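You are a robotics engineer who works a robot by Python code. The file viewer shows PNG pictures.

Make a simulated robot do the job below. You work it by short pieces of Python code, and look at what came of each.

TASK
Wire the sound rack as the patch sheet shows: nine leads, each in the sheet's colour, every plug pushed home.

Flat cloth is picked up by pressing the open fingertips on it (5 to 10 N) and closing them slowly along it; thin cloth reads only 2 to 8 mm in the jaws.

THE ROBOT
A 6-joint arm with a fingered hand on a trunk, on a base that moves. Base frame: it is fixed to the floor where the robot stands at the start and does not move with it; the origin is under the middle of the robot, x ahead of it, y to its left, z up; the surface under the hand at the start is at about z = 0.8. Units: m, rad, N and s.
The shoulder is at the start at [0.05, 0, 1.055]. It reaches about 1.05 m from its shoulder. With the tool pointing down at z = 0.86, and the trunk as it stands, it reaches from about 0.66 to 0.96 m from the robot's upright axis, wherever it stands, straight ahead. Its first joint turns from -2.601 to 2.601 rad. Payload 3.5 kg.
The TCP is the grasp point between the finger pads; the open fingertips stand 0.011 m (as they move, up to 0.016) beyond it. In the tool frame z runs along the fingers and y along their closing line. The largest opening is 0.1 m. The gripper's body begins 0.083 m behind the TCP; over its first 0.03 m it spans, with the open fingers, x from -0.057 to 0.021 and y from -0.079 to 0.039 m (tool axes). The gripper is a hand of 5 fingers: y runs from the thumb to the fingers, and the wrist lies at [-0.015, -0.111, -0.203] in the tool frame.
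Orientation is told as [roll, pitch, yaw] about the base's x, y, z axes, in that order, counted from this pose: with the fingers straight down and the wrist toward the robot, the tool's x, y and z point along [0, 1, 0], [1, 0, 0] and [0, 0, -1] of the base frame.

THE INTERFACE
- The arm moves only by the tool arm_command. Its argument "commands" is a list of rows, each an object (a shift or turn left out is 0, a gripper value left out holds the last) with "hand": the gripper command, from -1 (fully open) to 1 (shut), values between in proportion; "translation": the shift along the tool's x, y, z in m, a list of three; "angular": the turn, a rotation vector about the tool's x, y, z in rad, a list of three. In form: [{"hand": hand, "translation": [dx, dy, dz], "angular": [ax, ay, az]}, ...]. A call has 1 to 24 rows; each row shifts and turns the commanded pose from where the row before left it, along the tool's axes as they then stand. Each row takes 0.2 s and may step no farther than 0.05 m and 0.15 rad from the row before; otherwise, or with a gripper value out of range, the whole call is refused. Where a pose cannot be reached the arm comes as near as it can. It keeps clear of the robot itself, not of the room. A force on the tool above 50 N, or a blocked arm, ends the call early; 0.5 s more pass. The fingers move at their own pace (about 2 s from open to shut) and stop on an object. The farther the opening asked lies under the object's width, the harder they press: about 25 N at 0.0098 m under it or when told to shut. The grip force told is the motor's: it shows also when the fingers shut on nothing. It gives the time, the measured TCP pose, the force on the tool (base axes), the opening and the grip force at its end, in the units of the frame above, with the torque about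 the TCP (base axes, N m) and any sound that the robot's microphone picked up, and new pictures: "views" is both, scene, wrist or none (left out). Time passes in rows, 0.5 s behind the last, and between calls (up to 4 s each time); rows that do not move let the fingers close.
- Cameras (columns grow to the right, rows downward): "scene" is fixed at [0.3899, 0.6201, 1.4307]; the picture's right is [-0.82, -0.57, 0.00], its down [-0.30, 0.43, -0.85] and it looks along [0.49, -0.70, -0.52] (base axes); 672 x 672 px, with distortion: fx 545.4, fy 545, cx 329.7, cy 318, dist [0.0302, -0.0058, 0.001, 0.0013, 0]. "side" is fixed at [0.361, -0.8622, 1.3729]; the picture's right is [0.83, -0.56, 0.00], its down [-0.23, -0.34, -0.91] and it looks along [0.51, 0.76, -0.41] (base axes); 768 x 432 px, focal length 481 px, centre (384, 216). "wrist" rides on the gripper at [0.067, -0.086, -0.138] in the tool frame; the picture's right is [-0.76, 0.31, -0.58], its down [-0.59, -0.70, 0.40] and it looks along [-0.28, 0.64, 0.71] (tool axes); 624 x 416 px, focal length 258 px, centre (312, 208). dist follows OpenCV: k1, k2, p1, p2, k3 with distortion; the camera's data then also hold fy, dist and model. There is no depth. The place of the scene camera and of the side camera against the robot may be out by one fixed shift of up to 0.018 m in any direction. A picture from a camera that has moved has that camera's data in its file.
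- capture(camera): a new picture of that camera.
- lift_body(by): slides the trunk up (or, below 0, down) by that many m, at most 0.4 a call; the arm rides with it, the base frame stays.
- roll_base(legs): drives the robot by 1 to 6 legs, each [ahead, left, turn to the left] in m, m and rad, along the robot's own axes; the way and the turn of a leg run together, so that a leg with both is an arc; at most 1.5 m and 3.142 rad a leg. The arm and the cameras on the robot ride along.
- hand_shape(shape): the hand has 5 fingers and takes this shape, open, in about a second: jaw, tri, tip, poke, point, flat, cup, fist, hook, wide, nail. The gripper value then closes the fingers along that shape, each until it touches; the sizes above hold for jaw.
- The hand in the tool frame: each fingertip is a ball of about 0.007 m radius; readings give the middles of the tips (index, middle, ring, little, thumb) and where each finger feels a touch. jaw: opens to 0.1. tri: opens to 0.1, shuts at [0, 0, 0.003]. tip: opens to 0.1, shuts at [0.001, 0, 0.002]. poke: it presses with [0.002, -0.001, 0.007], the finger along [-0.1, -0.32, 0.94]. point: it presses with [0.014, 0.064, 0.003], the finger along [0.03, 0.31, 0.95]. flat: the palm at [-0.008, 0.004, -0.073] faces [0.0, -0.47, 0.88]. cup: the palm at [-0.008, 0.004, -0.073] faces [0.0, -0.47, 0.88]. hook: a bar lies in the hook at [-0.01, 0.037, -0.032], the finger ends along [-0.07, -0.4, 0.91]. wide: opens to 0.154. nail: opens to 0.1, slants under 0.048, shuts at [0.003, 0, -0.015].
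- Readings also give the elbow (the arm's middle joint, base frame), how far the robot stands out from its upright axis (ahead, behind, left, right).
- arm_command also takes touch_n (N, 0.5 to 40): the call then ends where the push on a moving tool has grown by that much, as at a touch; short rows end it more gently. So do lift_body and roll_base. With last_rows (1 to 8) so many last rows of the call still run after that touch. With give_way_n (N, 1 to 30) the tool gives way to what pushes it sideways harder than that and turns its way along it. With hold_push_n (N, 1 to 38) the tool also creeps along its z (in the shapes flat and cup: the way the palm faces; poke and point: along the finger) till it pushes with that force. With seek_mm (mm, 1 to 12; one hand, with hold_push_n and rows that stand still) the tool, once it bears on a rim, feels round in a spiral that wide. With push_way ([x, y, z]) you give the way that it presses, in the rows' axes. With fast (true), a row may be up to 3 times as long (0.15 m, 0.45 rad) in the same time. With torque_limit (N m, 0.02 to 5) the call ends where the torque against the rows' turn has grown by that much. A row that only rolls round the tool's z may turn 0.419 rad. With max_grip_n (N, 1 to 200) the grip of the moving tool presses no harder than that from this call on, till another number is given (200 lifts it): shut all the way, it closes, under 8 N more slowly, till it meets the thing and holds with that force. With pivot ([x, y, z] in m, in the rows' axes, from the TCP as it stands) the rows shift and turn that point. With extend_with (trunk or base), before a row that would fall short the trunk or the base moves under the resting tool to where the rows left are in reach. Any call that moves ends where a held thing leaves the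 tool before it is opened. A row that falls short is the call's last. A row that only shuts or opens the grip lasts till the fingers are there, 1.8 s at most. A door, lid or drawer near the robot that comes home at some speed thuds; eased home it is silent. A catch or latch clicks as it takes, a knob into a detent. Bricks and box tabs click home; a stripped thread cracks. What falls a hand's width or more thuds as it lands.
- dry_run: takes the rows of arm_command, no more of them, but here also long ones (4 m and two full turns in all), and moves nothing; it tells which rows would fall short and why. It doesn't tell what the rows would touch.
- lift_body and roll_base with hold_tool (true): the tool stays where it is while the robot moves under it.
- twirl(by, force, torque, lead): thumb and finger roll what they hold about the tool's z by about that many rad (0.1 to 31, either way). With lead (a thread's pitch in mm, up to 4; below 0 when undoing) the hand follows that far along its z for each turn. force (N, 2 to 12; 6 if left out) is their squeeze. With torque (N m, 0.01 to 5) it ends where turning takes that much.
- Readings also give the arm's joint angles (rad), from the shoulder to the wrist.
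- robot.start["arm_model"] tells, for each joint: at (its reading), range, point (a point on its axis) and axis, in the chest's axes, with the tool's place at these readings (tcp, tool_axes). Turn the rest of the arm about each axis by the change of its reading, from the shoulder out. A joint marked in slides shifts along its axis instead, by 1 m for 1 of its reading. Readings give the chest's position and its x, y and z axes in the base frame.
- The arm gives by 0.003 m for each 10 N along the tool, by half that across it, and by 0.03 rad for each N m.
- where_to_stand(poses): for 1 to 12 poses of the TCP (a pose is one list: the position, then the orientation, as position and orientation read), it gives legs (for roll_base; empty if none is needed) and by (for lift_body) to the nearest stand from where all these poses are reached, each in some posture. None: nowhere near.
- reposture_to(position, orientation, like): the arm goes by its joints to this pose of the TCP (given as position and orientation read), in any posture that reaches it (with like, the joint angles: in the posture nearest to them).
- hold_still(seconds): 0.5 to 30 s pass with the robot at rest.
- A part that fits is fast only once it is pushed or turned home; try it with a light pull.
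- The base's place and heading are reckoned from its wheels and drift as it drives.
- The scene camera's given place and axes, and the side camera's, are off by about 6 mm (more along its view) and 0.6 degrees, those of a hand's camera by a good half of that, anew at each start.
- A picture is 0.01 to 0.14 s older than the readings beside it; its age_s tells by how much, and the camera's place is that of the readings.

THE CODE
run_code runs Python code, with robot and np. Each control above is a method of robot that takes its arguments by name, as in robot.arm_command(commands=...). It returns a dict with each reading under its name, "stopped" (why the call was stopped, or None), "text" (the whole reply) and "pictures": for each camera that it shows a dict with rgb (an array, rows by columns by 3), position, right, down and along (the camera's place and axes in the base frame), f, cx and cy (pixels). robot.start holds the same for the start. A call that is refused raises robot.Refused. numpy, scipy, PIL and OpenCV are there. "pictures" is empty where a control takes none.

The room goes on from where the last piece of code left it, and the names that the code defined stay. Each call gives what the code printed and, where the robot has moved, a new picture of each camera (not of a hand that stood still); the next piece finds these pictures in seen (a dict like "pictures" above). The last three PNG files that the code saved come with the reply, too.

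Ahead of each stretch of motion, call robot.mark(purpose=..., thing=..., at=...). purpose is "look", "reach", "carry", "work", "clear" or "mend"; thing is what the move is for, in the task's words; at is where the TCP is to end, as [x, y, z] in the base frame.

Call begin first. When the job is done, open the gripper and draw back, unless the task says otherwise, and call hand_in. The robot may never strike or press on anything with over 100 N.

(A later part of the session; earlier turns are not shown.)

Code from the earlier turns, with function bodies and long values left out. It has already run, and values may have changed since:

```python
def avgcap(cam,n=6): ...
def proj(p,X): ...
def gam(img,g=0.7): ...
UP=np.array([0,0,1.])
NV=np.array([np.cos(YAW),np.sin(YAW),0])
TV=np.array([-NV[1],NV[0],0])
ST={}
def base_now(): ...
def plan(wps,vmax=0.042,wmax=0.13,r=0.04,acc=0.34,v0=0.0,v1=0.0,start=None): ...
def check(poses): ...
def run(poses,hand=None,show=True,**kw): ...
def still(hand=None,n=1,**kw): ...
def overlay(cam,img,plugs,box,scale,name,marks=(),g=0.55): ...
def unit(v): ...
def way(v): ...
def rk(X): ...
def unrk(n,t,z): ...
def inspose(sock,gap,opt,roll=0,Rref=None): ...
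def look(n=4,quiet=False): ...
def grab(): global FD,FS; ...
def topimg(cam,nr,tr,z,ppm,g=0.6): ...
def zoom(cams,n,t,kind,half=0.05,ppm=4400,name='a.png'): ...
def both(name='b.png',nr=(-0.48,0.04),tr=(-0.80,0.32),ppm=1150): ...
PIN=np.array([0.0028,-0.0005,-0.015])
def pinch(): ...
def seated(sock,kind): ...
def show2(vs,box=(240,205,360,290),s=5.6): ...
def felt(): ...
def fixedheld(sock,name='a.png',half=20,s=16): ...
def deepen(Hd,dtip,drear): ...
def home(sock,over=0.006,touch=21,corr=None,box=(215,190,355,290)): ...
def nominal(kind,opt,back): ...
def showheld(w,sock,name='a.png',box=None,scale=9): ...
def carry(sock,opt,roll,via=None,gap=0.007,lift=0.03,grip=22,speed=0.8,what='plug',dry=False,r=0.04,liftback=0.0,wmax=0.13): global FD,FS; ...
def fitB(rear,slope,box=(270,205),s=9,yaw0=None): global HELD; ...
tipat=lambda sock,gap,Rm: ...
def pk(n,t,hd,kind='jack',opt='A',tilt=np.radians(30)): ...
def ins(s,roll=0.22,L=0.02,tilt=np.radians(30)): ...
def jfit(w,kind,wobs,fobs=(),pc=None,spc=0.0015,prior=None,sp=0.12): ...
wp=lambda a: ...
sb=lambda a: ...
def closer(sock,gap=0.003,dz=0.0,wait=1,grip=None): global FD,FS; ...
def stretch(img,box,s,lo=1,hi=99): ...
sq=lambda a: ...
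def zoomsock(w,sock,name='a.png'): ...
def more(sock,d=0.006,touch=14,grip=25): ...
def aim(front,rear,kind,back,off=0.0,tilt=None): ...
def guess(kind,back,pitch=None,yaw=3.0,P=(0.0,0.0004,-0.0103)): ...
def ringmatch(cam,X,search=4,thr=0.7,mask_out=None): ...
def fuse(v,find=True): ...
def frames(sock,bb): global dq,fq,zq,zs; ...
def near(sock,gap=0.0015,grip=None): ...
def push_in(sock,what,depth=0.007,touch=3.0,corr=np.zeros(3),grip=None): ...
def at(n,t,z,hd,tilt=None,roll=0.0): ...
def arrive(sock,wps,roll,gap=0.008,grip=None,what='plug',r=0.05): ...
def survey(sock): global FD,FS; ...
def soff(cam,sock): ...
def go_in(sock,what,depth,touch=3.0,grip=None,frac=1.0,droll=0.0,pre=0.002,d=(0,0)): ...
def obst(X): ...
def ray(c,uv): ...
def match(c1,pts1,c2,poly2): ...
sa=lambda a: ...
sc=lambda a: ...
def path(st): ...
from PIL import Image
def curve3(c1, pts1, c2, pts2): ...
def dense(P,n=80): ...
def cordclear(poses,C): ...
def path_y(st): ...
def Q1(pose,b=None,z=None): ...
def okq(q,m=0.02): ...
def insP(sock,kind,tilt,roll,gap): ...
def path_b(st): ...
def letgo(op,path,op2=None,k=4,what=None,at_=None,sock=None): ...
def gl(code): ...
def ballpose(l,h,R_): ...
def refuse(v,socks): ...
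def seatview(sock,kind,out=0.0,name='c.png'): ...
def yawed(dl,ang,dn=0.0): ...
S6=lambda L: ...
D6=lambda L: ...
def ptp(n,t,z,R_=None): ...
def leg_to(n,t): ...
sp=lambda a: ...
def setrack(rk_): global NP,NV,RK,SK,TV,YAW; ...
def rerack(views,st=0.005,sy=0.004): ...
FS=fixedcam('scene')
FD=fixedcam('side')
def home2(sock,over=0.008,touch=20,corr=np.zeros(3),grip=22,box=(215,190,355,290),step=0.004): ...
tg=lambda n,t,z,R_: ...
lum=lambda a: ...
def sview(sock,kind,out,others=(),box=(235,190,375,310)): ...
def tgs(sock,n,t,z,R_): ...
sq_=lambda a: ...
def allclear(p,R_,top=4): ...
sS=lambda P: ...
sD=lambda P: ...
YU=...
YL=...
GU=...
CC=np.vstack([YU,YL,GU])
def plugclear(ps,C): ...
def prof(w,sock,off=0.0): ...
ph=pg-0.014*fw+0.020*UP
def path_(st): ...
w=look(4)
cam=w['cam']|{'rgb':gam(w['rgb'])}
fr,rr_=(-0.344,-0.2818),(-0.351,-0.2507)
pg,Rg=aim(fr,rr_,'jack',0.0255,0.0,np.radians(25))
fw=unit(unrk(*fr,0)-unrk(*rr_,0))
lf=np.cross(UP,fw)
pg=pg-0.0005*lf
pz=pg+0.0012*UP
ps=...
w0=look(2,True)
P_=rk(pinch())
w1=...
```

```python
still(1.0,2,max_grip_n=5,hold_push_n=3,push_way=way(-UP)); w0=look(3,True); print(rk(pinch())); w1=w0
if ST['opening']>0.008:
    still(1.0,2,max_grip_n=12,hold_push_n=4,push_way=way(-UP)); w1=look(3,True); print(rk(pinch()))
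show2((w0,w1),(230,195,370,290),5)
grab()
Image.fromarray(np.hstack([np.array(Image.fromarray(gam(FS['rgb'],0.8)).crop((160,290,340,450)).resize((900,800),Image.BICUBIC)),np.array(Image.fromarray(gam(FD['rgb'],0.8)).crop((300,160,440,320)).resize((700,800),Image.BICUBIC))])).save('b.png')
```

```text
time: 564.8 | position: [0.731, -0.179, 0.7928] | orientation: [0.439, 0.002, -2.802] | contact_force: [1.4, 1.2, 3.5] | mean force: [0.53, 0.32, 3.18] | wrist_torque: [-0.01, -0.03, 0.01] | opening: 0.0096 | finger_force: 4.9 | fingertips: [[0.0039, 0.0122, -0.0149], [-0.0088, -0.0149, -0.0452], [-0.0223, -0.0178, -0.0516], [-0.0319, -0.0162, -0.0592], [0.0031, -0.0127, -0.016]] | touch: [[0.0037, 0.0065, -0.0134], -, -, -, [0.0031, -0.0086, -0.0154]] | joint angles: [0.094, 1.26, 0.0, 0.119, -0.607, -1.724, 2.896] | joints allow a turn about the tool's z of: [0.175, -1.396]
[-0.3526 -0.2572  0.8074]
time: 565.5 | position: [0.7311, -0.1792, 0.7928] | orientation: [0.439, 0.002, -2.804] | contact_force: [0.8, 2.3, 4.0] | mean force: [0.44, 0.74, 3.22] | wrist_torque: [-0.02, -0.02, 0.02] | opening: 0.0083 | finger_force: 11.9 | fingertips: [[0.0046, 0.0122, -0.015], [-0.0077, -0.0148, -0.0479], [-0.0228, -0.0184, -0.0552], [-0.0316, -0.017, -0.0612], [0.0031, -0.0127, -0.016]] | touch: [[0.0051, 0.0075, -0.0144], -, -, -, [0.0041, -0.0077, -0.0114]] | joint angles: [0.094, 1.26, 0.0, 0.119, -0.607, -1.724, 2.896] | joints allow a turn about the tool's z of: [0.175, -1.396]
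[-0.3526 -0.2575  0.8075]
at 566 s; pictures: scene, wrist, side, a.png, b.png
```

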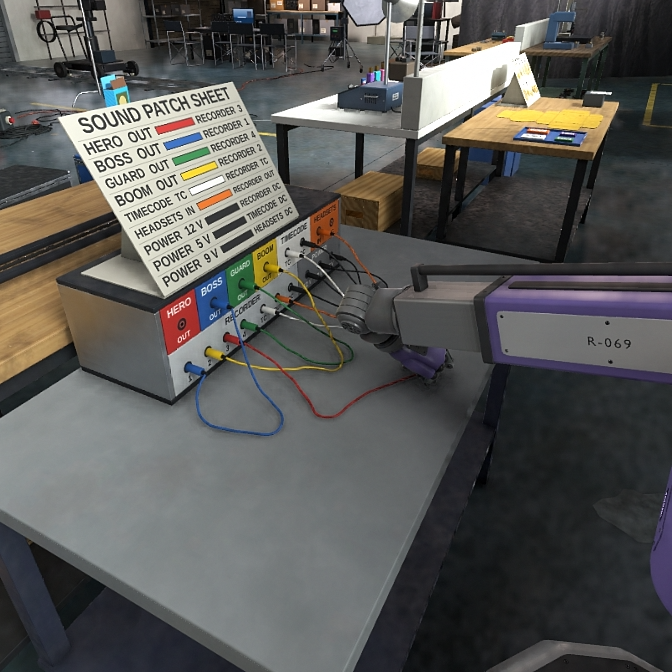

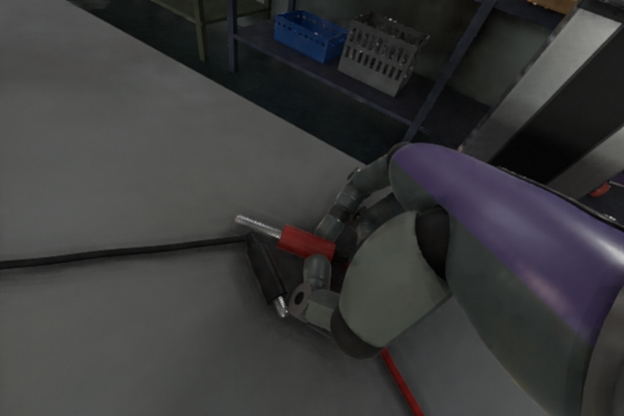

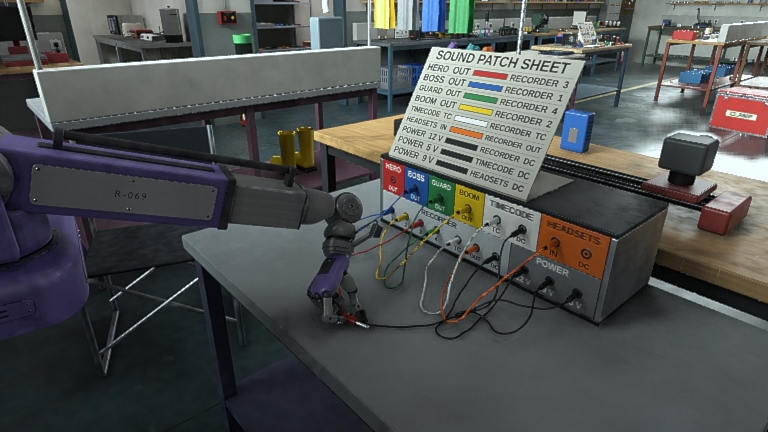

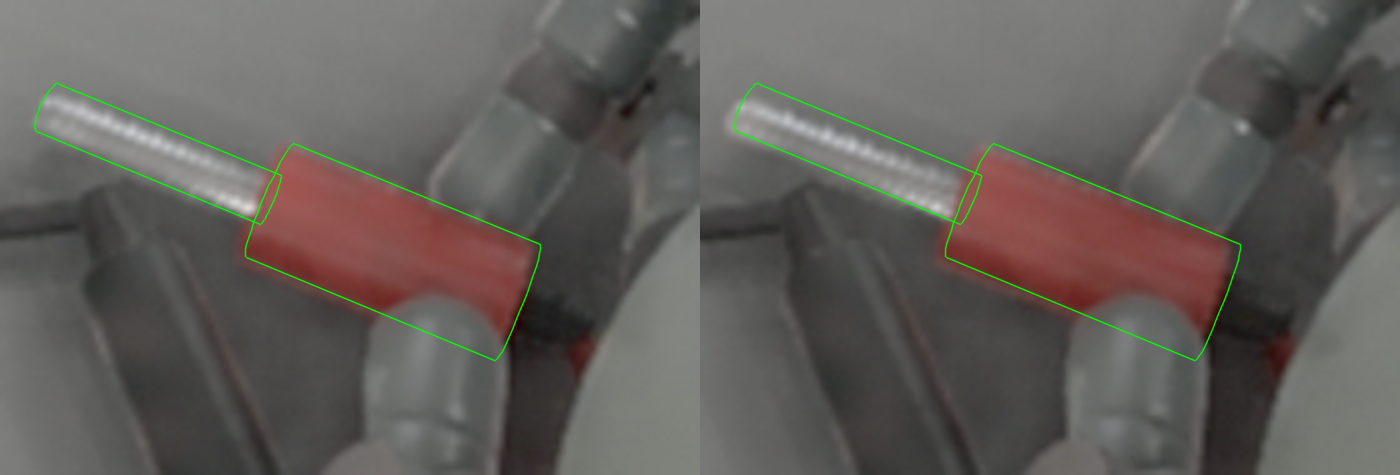

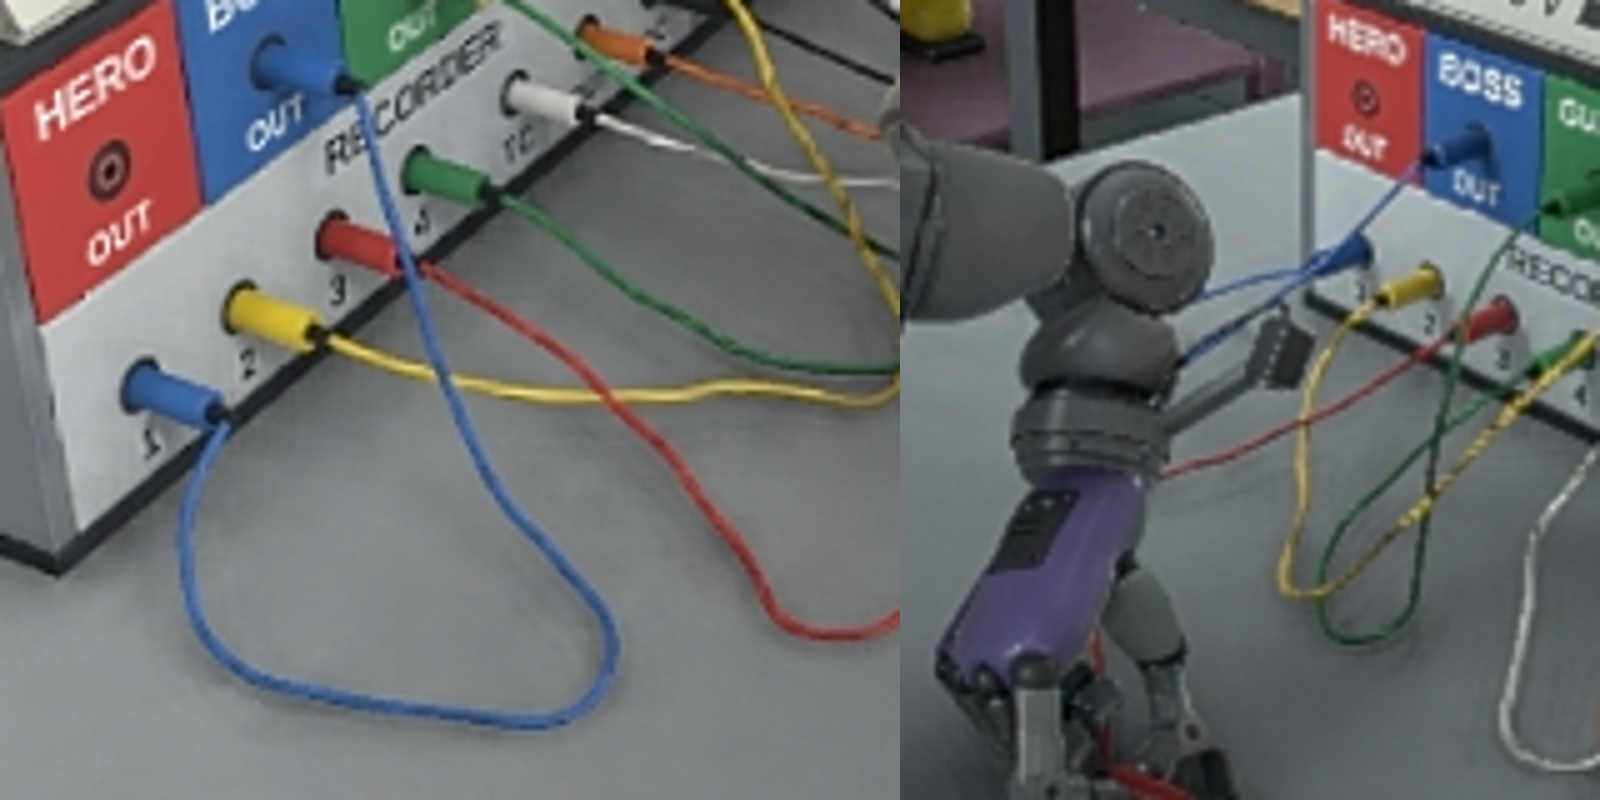

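```python
HELD=guess('jack',0.026,26,0.5,P=(0.0028,0.0002,-0.014))
BU=dense([unrk(-0.042,-0.0875,0.94),unrk(-0.08,-0.068,0.895),unrk(-0.125,-0.045,0.845),unrk(-0.17,-0.02,0.805)])
print(proj(FS,BU[::20]).round()); CC=np.vstack([YU,YL,GU,BU])
wps=[(ST['p']+0.028*UP,ST['R'],0.22),at(-0.325,-0.17,0.885,-52,25,0.03),at(-0.215,-0.025,0.935,-10,26,0.08)]
pp,Rp=inspose('HERO',0.008,'A',0.10)
ps=plan(wps+[(pp-0.02*NV,Rp,0.8),(pp,Rp,0.35)],r=0.06); Q=check(ps); print(cordclear(ps,CC),plugclear(ps,CC))
assert cordclear(ps,CC)[0]>0.005
w=arrive('HERO',wps,0.10,what='red lead plug to HERO OUT',r=0.06)
```

```text
[[233. 308.]
 [243. 332.]
 [254. 359.]
 [265. 386.]]
21 rows; clear {'rack': (0.059, 'thumbip'), 'sheet': (0.075, 'idxk'), 'table': (0.008, 'thumbip'), 'plugs': (0.036, 'idxpip')} slide 0.052..0.191 q5 -1.78..-1.25 |q4| 0.71 |q6| 2.89 dq 0.09
(np.float64(0.042), 'idxpip', 20) (np.float64(0.0665), np.float64(0.0), 15)
23 rows; clear {'rack': (0.018, 'thumbip'), 'sheet': (0.034, 'idxk'), 'table': (0.008, 'thumbip'), 'plugs': (0.027, 'idxpip')} slide 0.052..0.232 q5 -1.78..-1.24 |q4| 0.71 |q6| 2.89 dq 0.09
time: 570.9 | position: [0.9913, 0.1106, 0.9251] | orientation: [0.449, 0.1, -1.442] | contact_force: [0.3, -0.5, 0.3] | wrist_torque: [0.02, -0.05, -0.02] | opening: 0.009 | finger_force: 5.2 | fingertips: [[0.0038, 0.0121, -0.0149], [-0.0077, -0.0148, -0.0479], [-0.0228, -0.0184, -0.0552], [-0.0316, -0.017, -0.0612], [0.0031, -0.0131, -0.0157]] | touch: [[0.0031, 0.0081, -0.0139], -, -, -, [0.003, -0.0074, -0.0144]] | joint angles: [-0.283, 1.508, 0.0, 0.187, -0.648, -1.244, 2.018] | joints allow a turn about the tool's z of: [1.396, -1.222]
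   off target mm [-0.3 -3.  -0.8] rad [-0.001  0.006  0.005]
look: socks [] d [-0.6  0.8  0.2 -0.1 -1.2 -0.6] res []
tip-socket (n,t,z) mm [-9.2 -1.4 -0.6] axis t,z deg [ 0.2 -0.2]
at 571 s; pictures: scene, wrist, side, a.png, b.png, c.png
```

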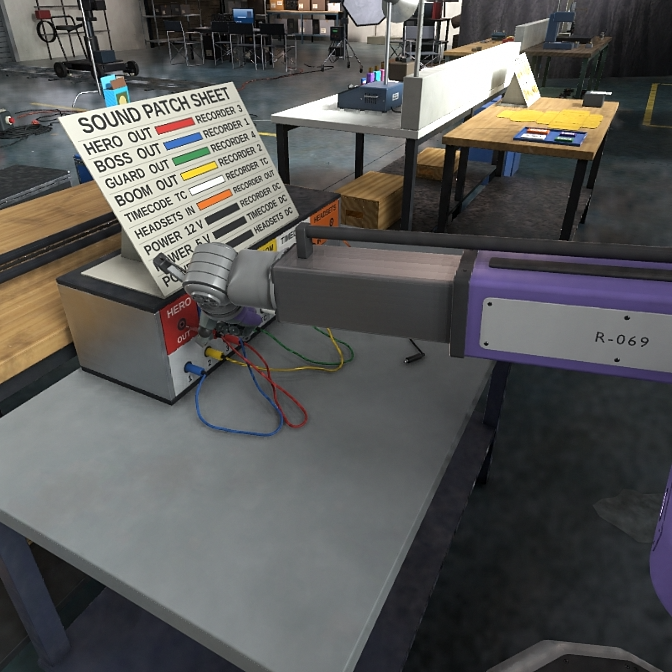

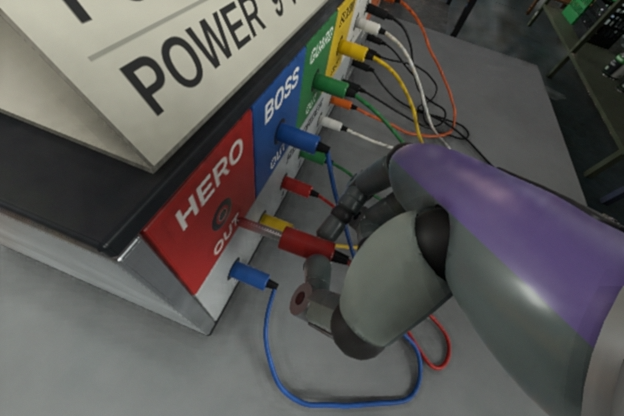

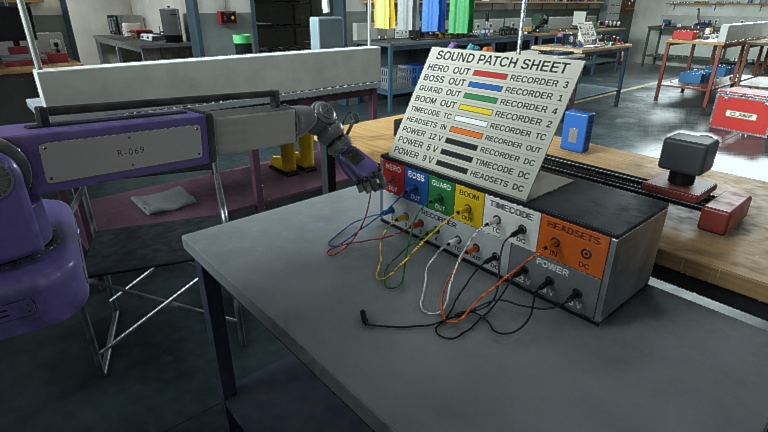

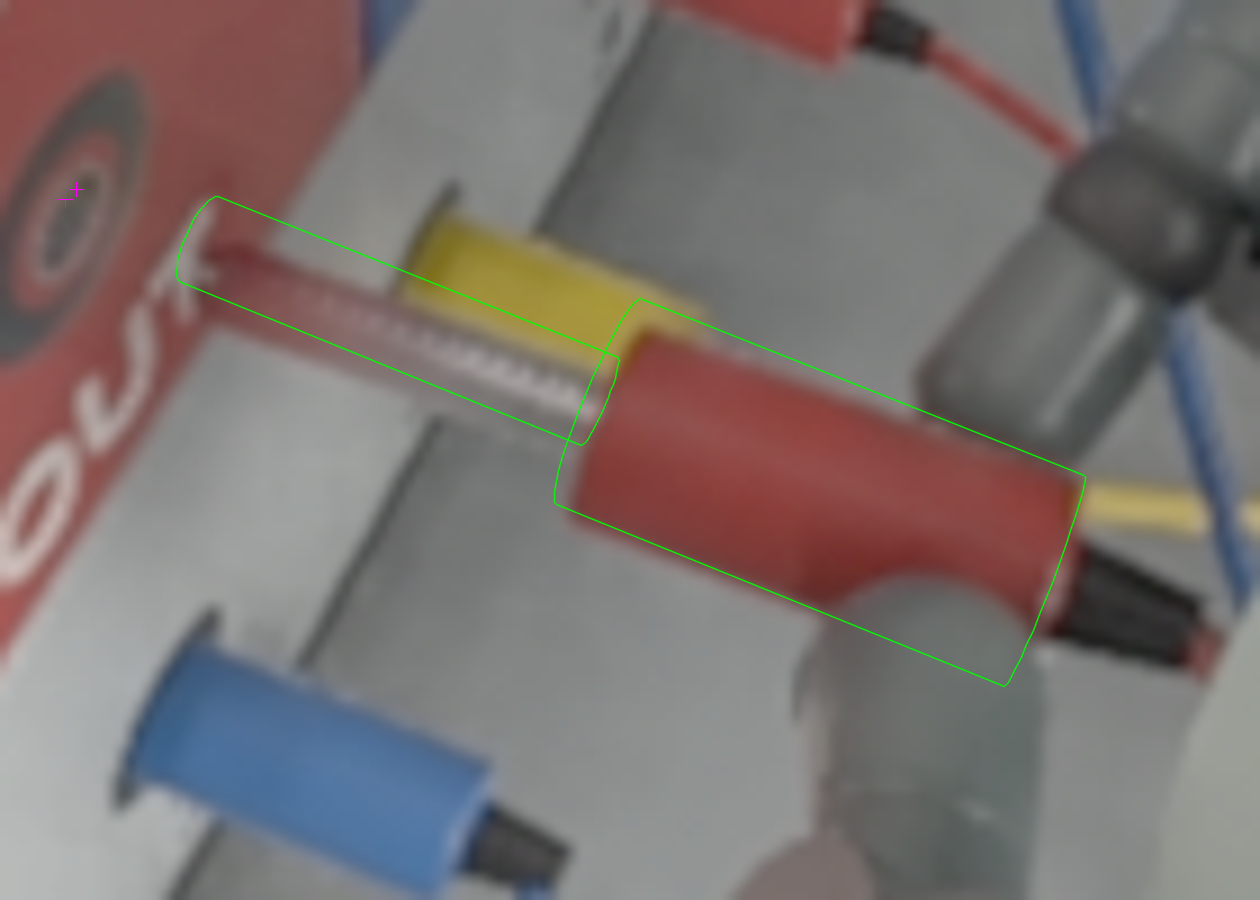

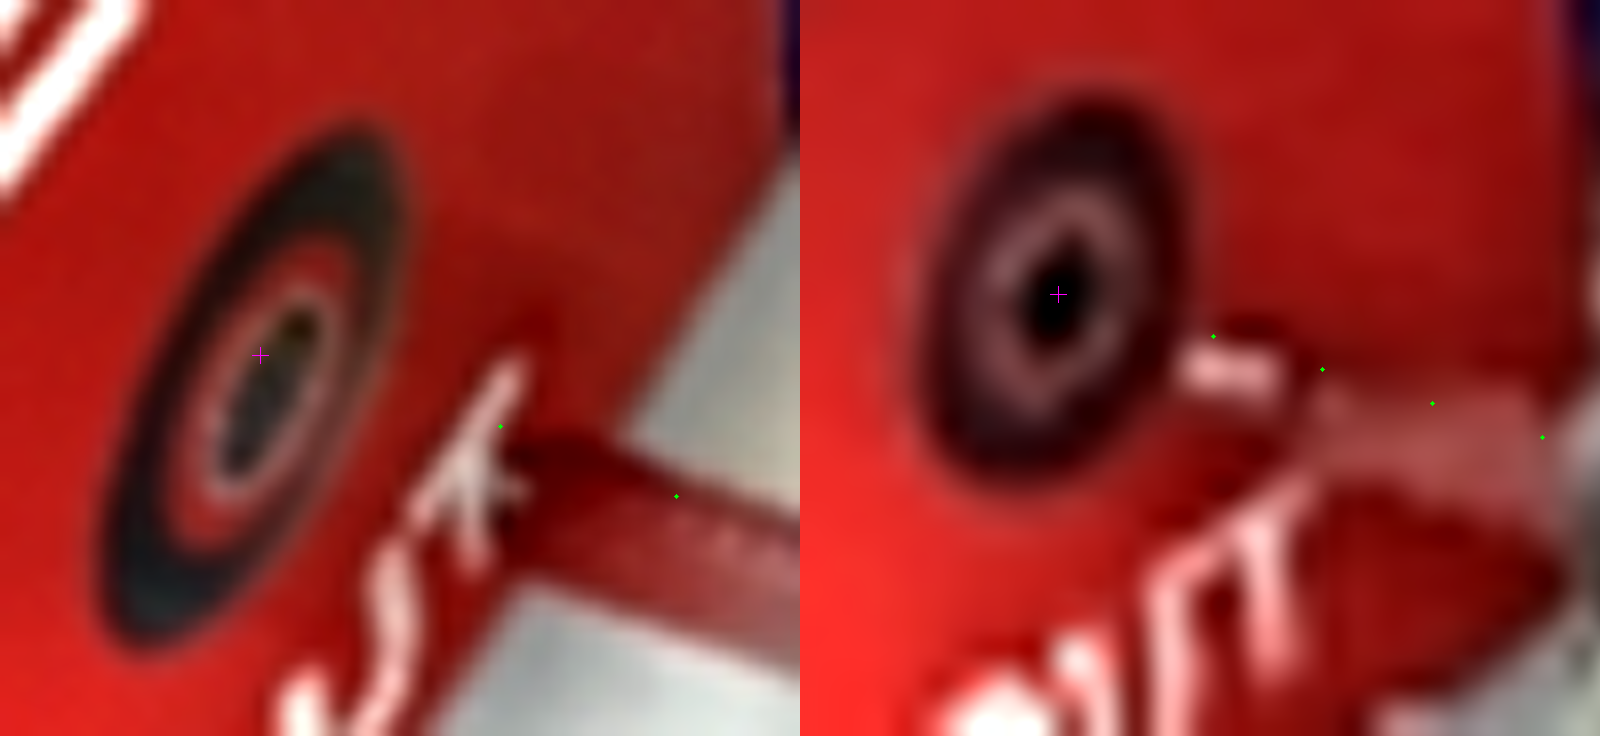

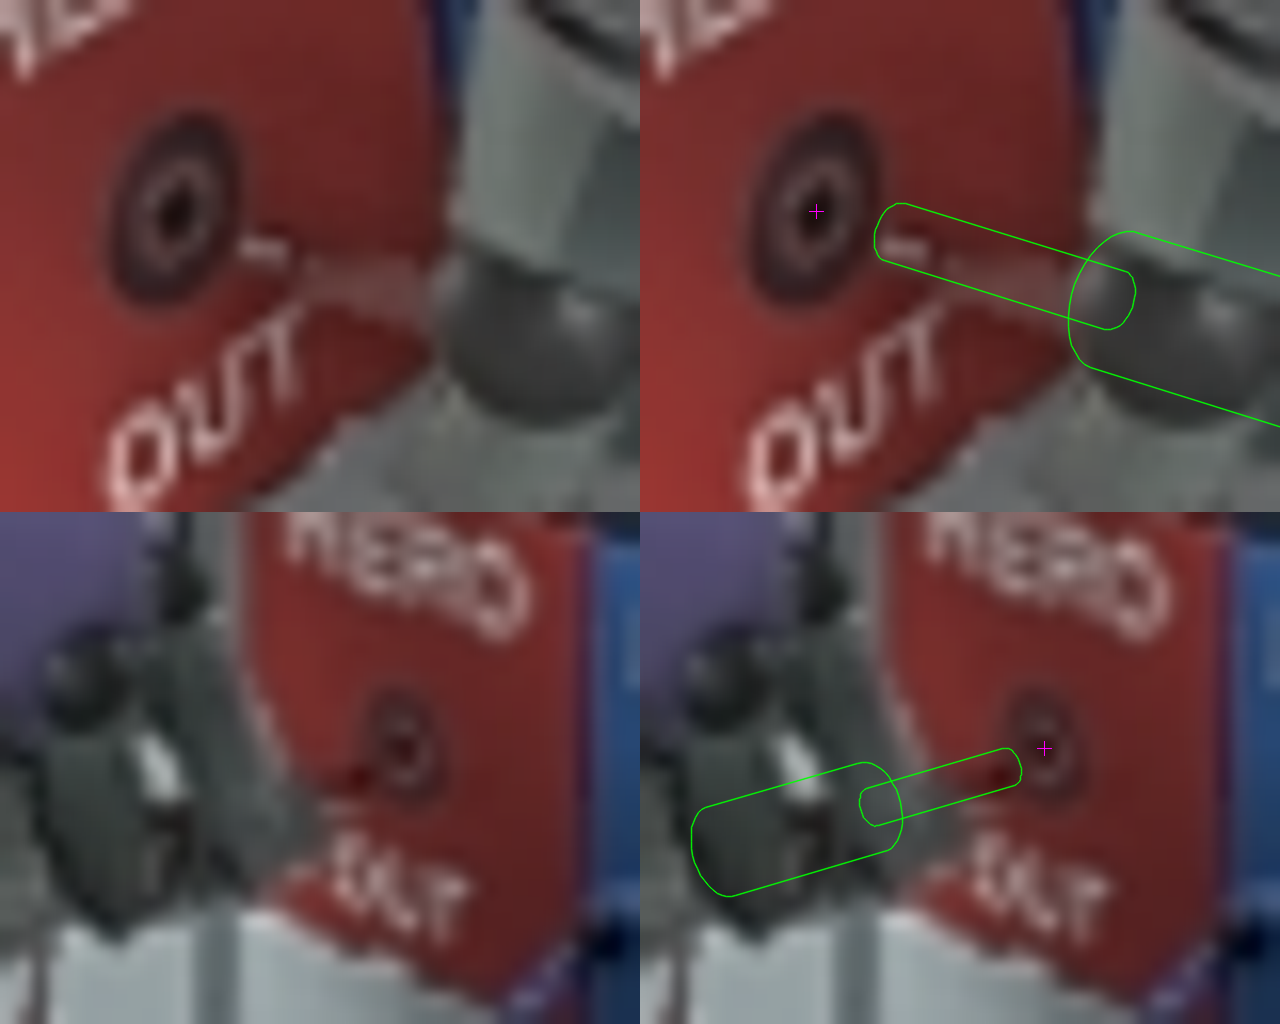

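```python
oS=soff(FS,'HERO'); print(oS)
refuse(w,{'HERO':zq((266,393))})
H1=jfit(w,'jack',[('tip',zq((498,486)),0.6),('axis',zq((620,530)),0.3),('axis',zq((800,602)),0.3),('front',wp((607,422)),0.5),('rear',wp((1050,578)),0.7)],
        [(FS,'axis',zs((1240,388))+oS,0.45),(FS,'axis',zs((1420,440))+oS,0.45),(FS,'axis',zs((1520,470))+oS,0.5)],pc=felt(),spc=0.0015)
HELD=H1; showheld(w,'HERO',box=(205,190,345,290)); fixedheld('HERO','c.png')
```

```text
[-0.0022  0.015 ]
d [ 0.6 -0.5  0.9  0.  -0.8 -0.5] [0.001, 0.002, 0.001, 0.002]
res [-0.4 -0.2  0.5 -0.3 -0.9  1.1  0.8  0.8 -0.7 -1.  -0.4 -0.1  0.4 -0.4 -0.9 -1.1] 
 axis at pinch [  1.8   0.8 -13.1] behind front 26.1 pitch 28.5 yaw -0.6
tip-socket (n,t,z) mm [-9.  -1.5 -3.4] axis t,z deg [ 1.5 -2.6]
at 571 s; pictures: a.png, c.png
```

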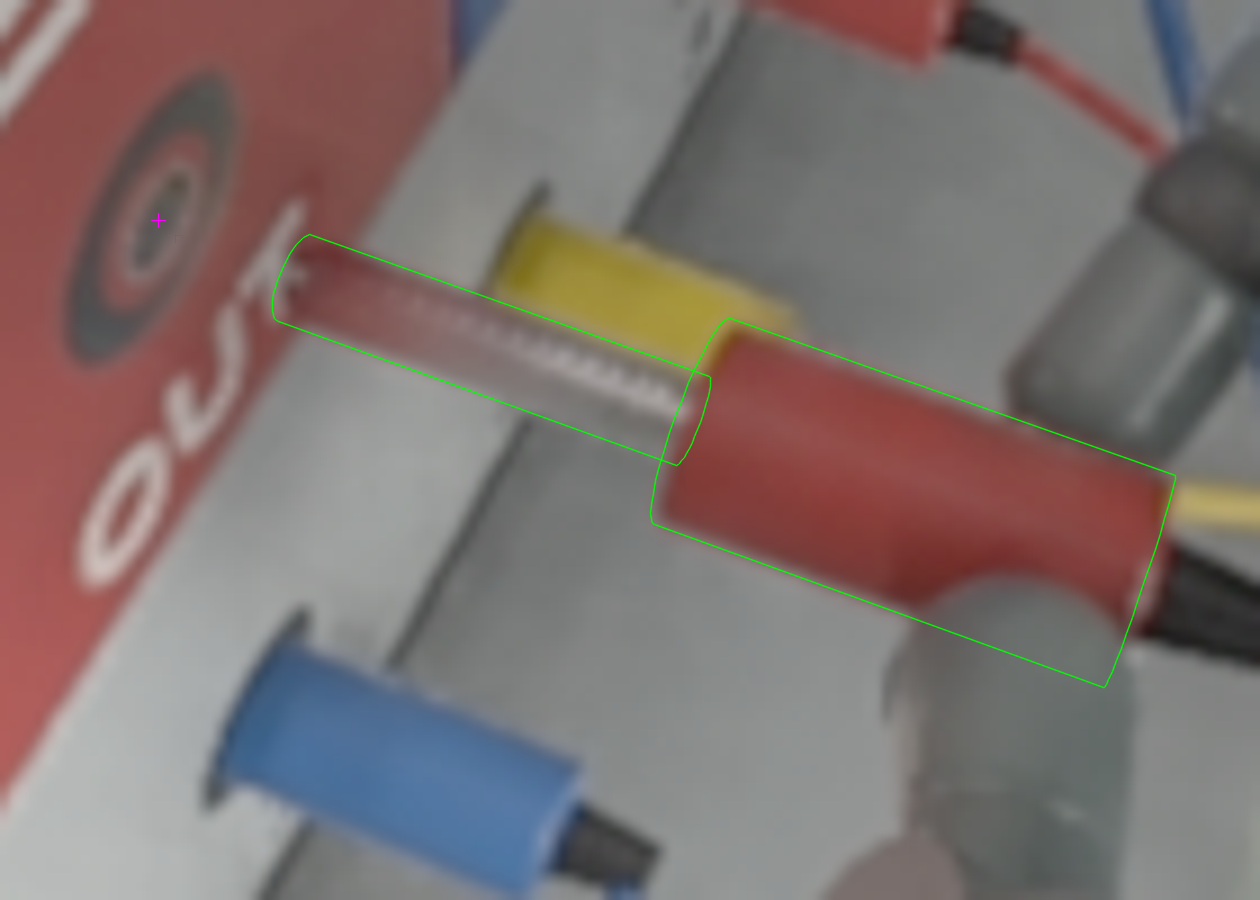

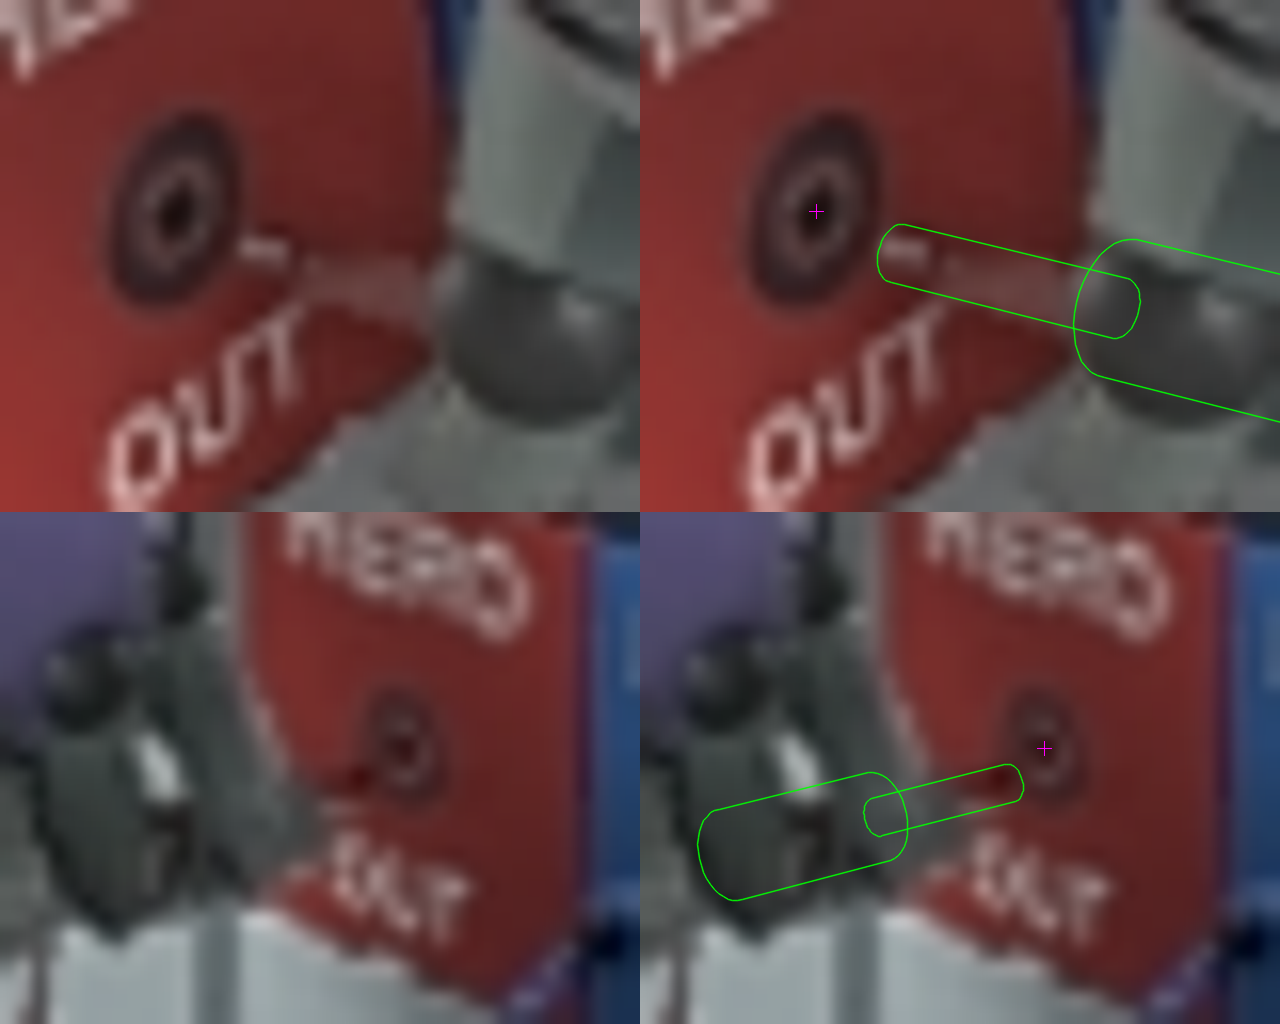

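```python
w,e,r=go_in('HERO','red lead plug into HERO OUT',0.022,4.0,grip=12,d=(-0.0002,0.0))
```

```text
11 rows; clear {'rack': (0.017, 'thumbip'), 'sheet': (0.037, 'idxk'), 'table': (0.134, 'ringp'), 'plugs': (0.028, 'idxpip')} slide 0.190..0.227 q5 -1.24..-1.23 |q4| 0.67 |q6| 2.08 dq 0.03
time: 573.3 | position: [1.014, 0.1174, 0.9261] | orientation: [0.494, 0.102, -1.465] | contact_force: [2.9, 0.4, 0.1] | wrist_torque: [-0.01, 0.05, 0.0] | opening: 0.0088 | finger_force: 8.3 | fingertips: [[0.0038, 0.0121, -0.0149], [-0.0081, -0.0143, -0.0485], [-0.0228, -0.0184, -0.0552], [-0.0316, -0.017, -0.0612], [0.0031, -0.0131, -0.0157]] | touch: [[0.0028, 0.0065, -0.0142], -, -, -, [0.0031, -0.0069, -0.0133]] | joint angles: [-0.288, 1.506, 0.0, 0.206, -0.668, -1.23, 2.073] | joints allow a turn about the tool's z of: [1.222, -1.222] | stopped in row 9: the force on the tool changed by as much as was asked; the commanded pose now lies on the row's line, as far along as the tool got
   off target mm [-8.3  0.1 -1.2] rad [0.002 0.002 0.   ]
look: socks [] d [-0.9  0.7  0.  -0.7  0.3 -1.3] res []
entered [13.   1.6 -1.3]
tip-socket (n,t,z) mm [13.   1.6 -1.3] axis t,z deg [-0.1 -0.1]
at 573 s; pictures: scene, wrist, side, a.png
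```

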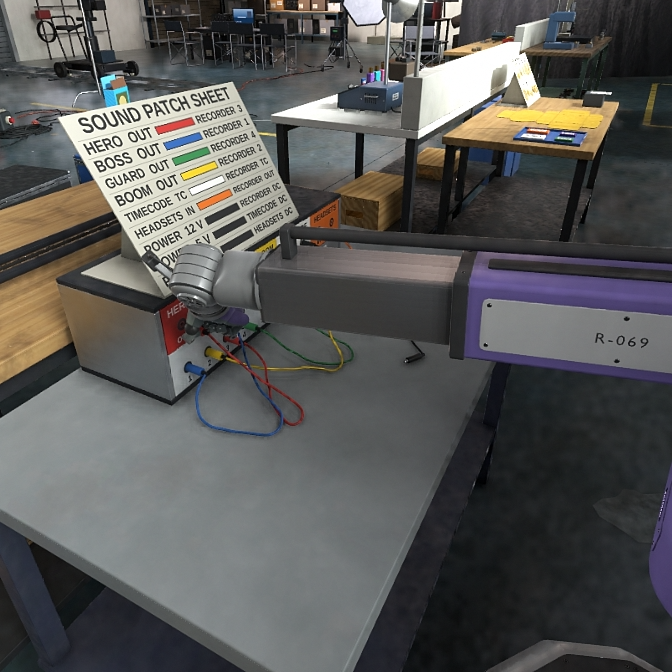

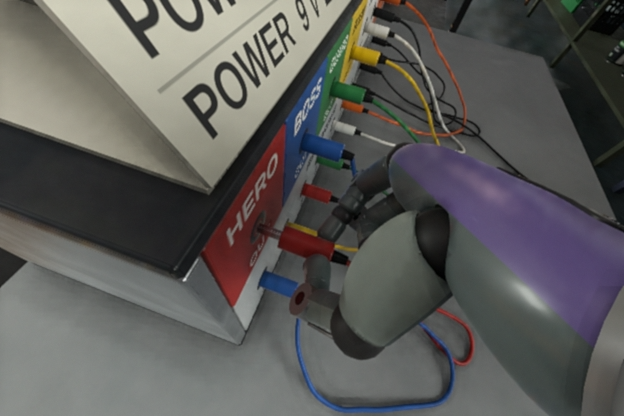

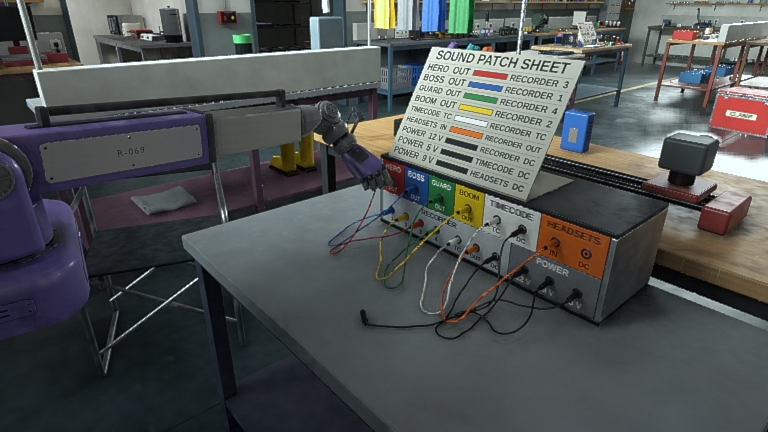

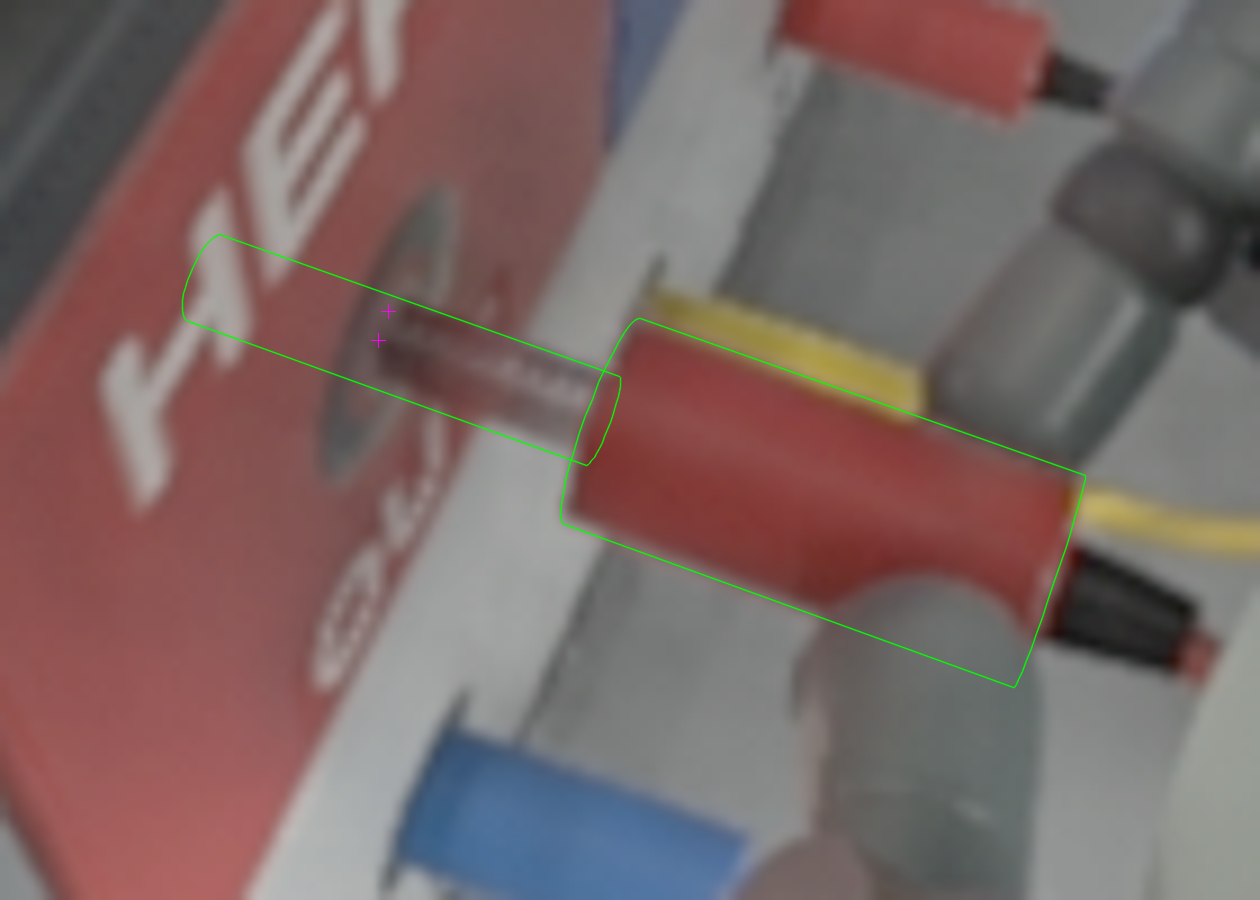

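```python
w,r=home2('HERO',over=0.008,touch=21,corr=0.0003*TV,grip=24)
w=look(12,True)
overlay(w['cam'],w['rgb'],[seated(s,'jack') for s in ('HERO','BOSS','GUARD')],(250,80,400,290),5,'b.png');
```

```text
time: 575.2 | position: [1.033, 0.1203, 0.9272] | orientation: [0.498, 0.101, -1.469] | contact_force: [-16.8, -1.3, 0.1] | wrist_torque: [0.0, -0.22, -0.09] | opening: 0.008 | finger_force: 23.8 | fingertips: [[0.0042, 0.0112, -0.0164], [-0.0081, -0.0143, -0.0485], [-0.0228, -0.0184, -0.0552], [-0.0315, -0.0185, -0.0621], [0.0011, -0.0117, -0.0152]] | touch: [[0.004, 0.0066, -0.0149], -, -, -, [0.0022, -0.0069, -0.014]] | joint angles: [-0.283, 1.506, 0.0, 0.227, -0.668, -1.23, 2.073] | joints allow a turn about the tool's z of: [1.222, -1.222] | heard: snap
   off target mm [-4.4 -1.   1.1] rad [ 0.    -0.004 -0.003]
look: socks [] d [-1.2 -0.2  0.8 -0.9  1.1 -1.9] res []
tip-socket [31.8  1.1  0.7]
at 575 s; pictures: scene, wrist, side, a.png, b.png
```

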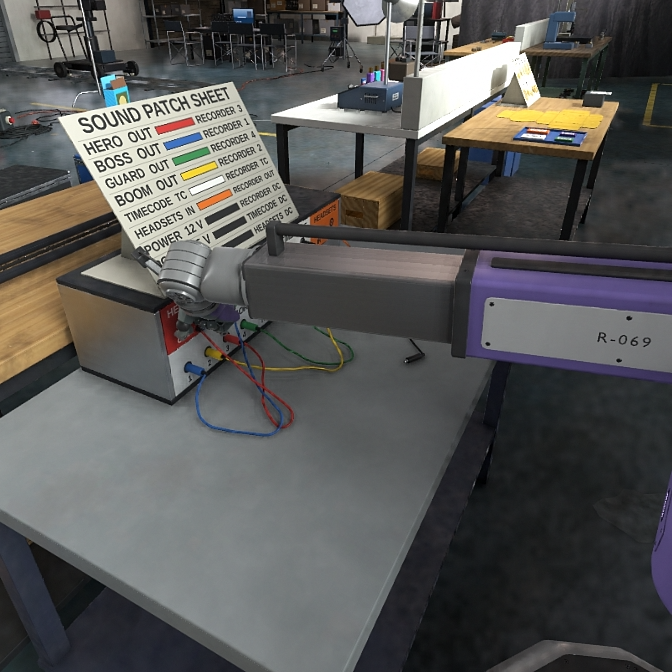

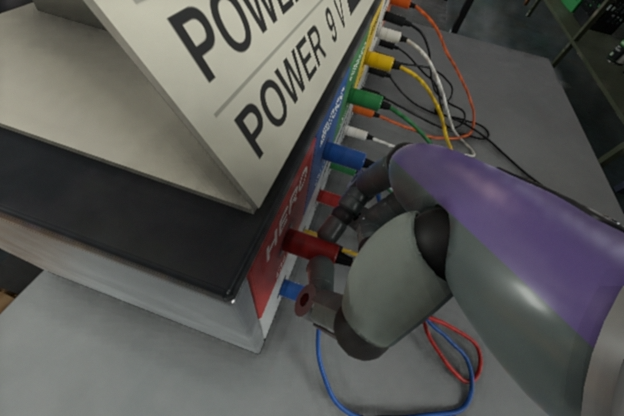

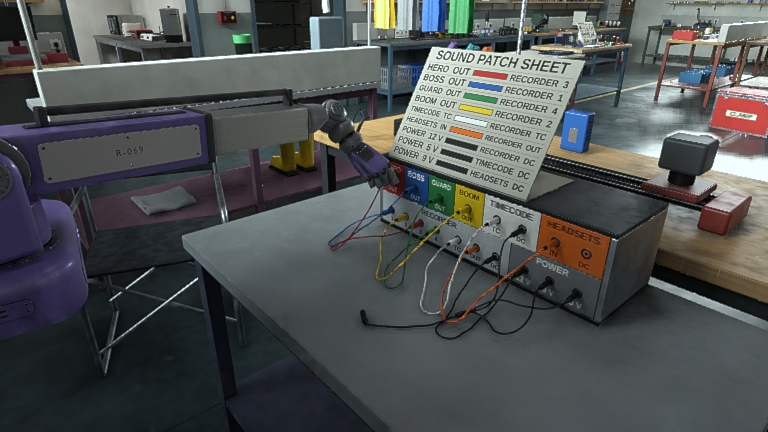

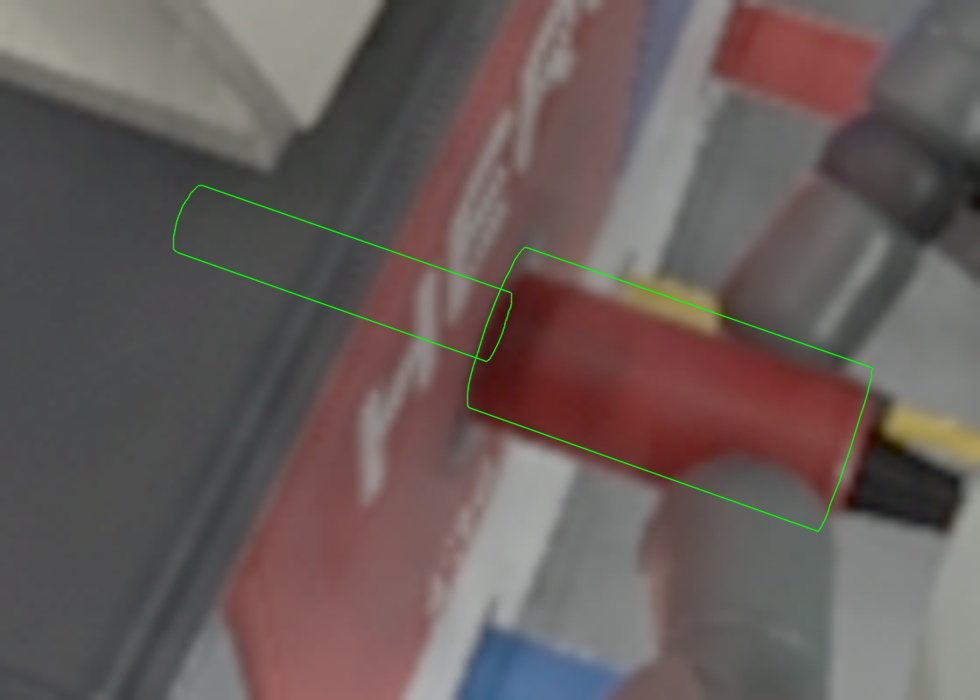

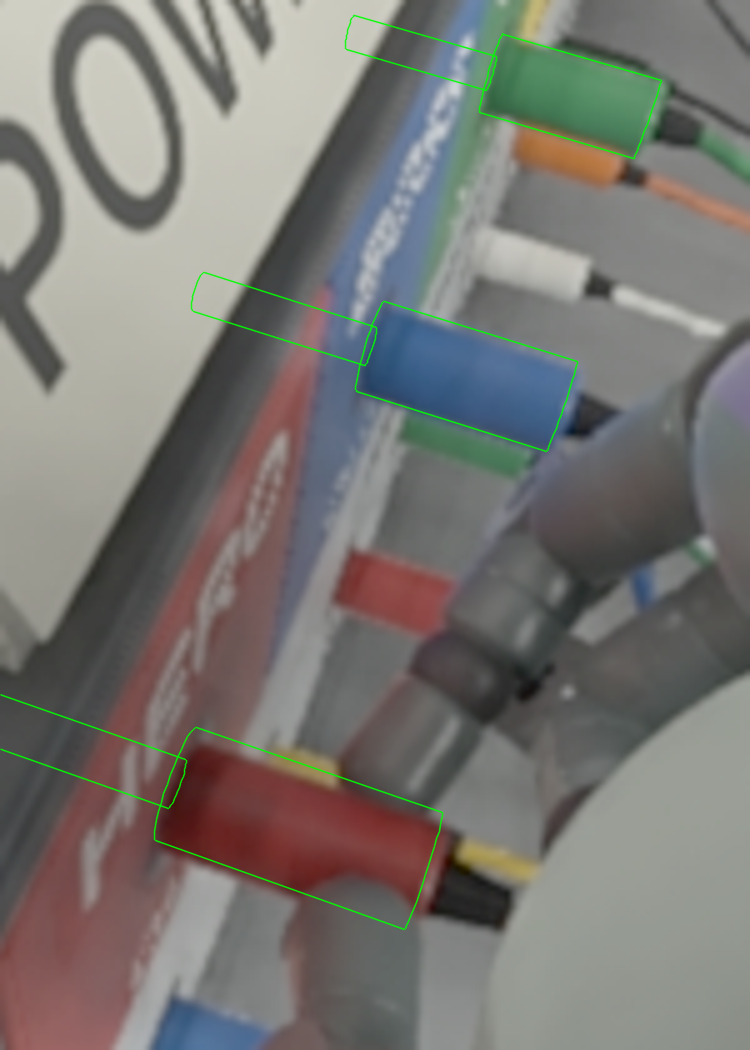

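```python
FS['rgb']=avgcap('scene',8)['rgb']; FD['rgb']=avgcap('side',12)['rgb']
zoom([FS,FD],-0.32,-0.28,'dc',0.05,7000,'a.png')
Image.fromarray(topimg(FD,(-0.38,0.04),(-0.66,-0.2),0.804,3000,0.6)).save('b.png')
Image.fromarray(gam(FD['rgb'],0.6)).crop((400,220,610,350)).resize((1680,1040),Image.BICUBIC).save('c.png')
```

```text
at 575 s; pictures: a.png, b.png, c.png
```

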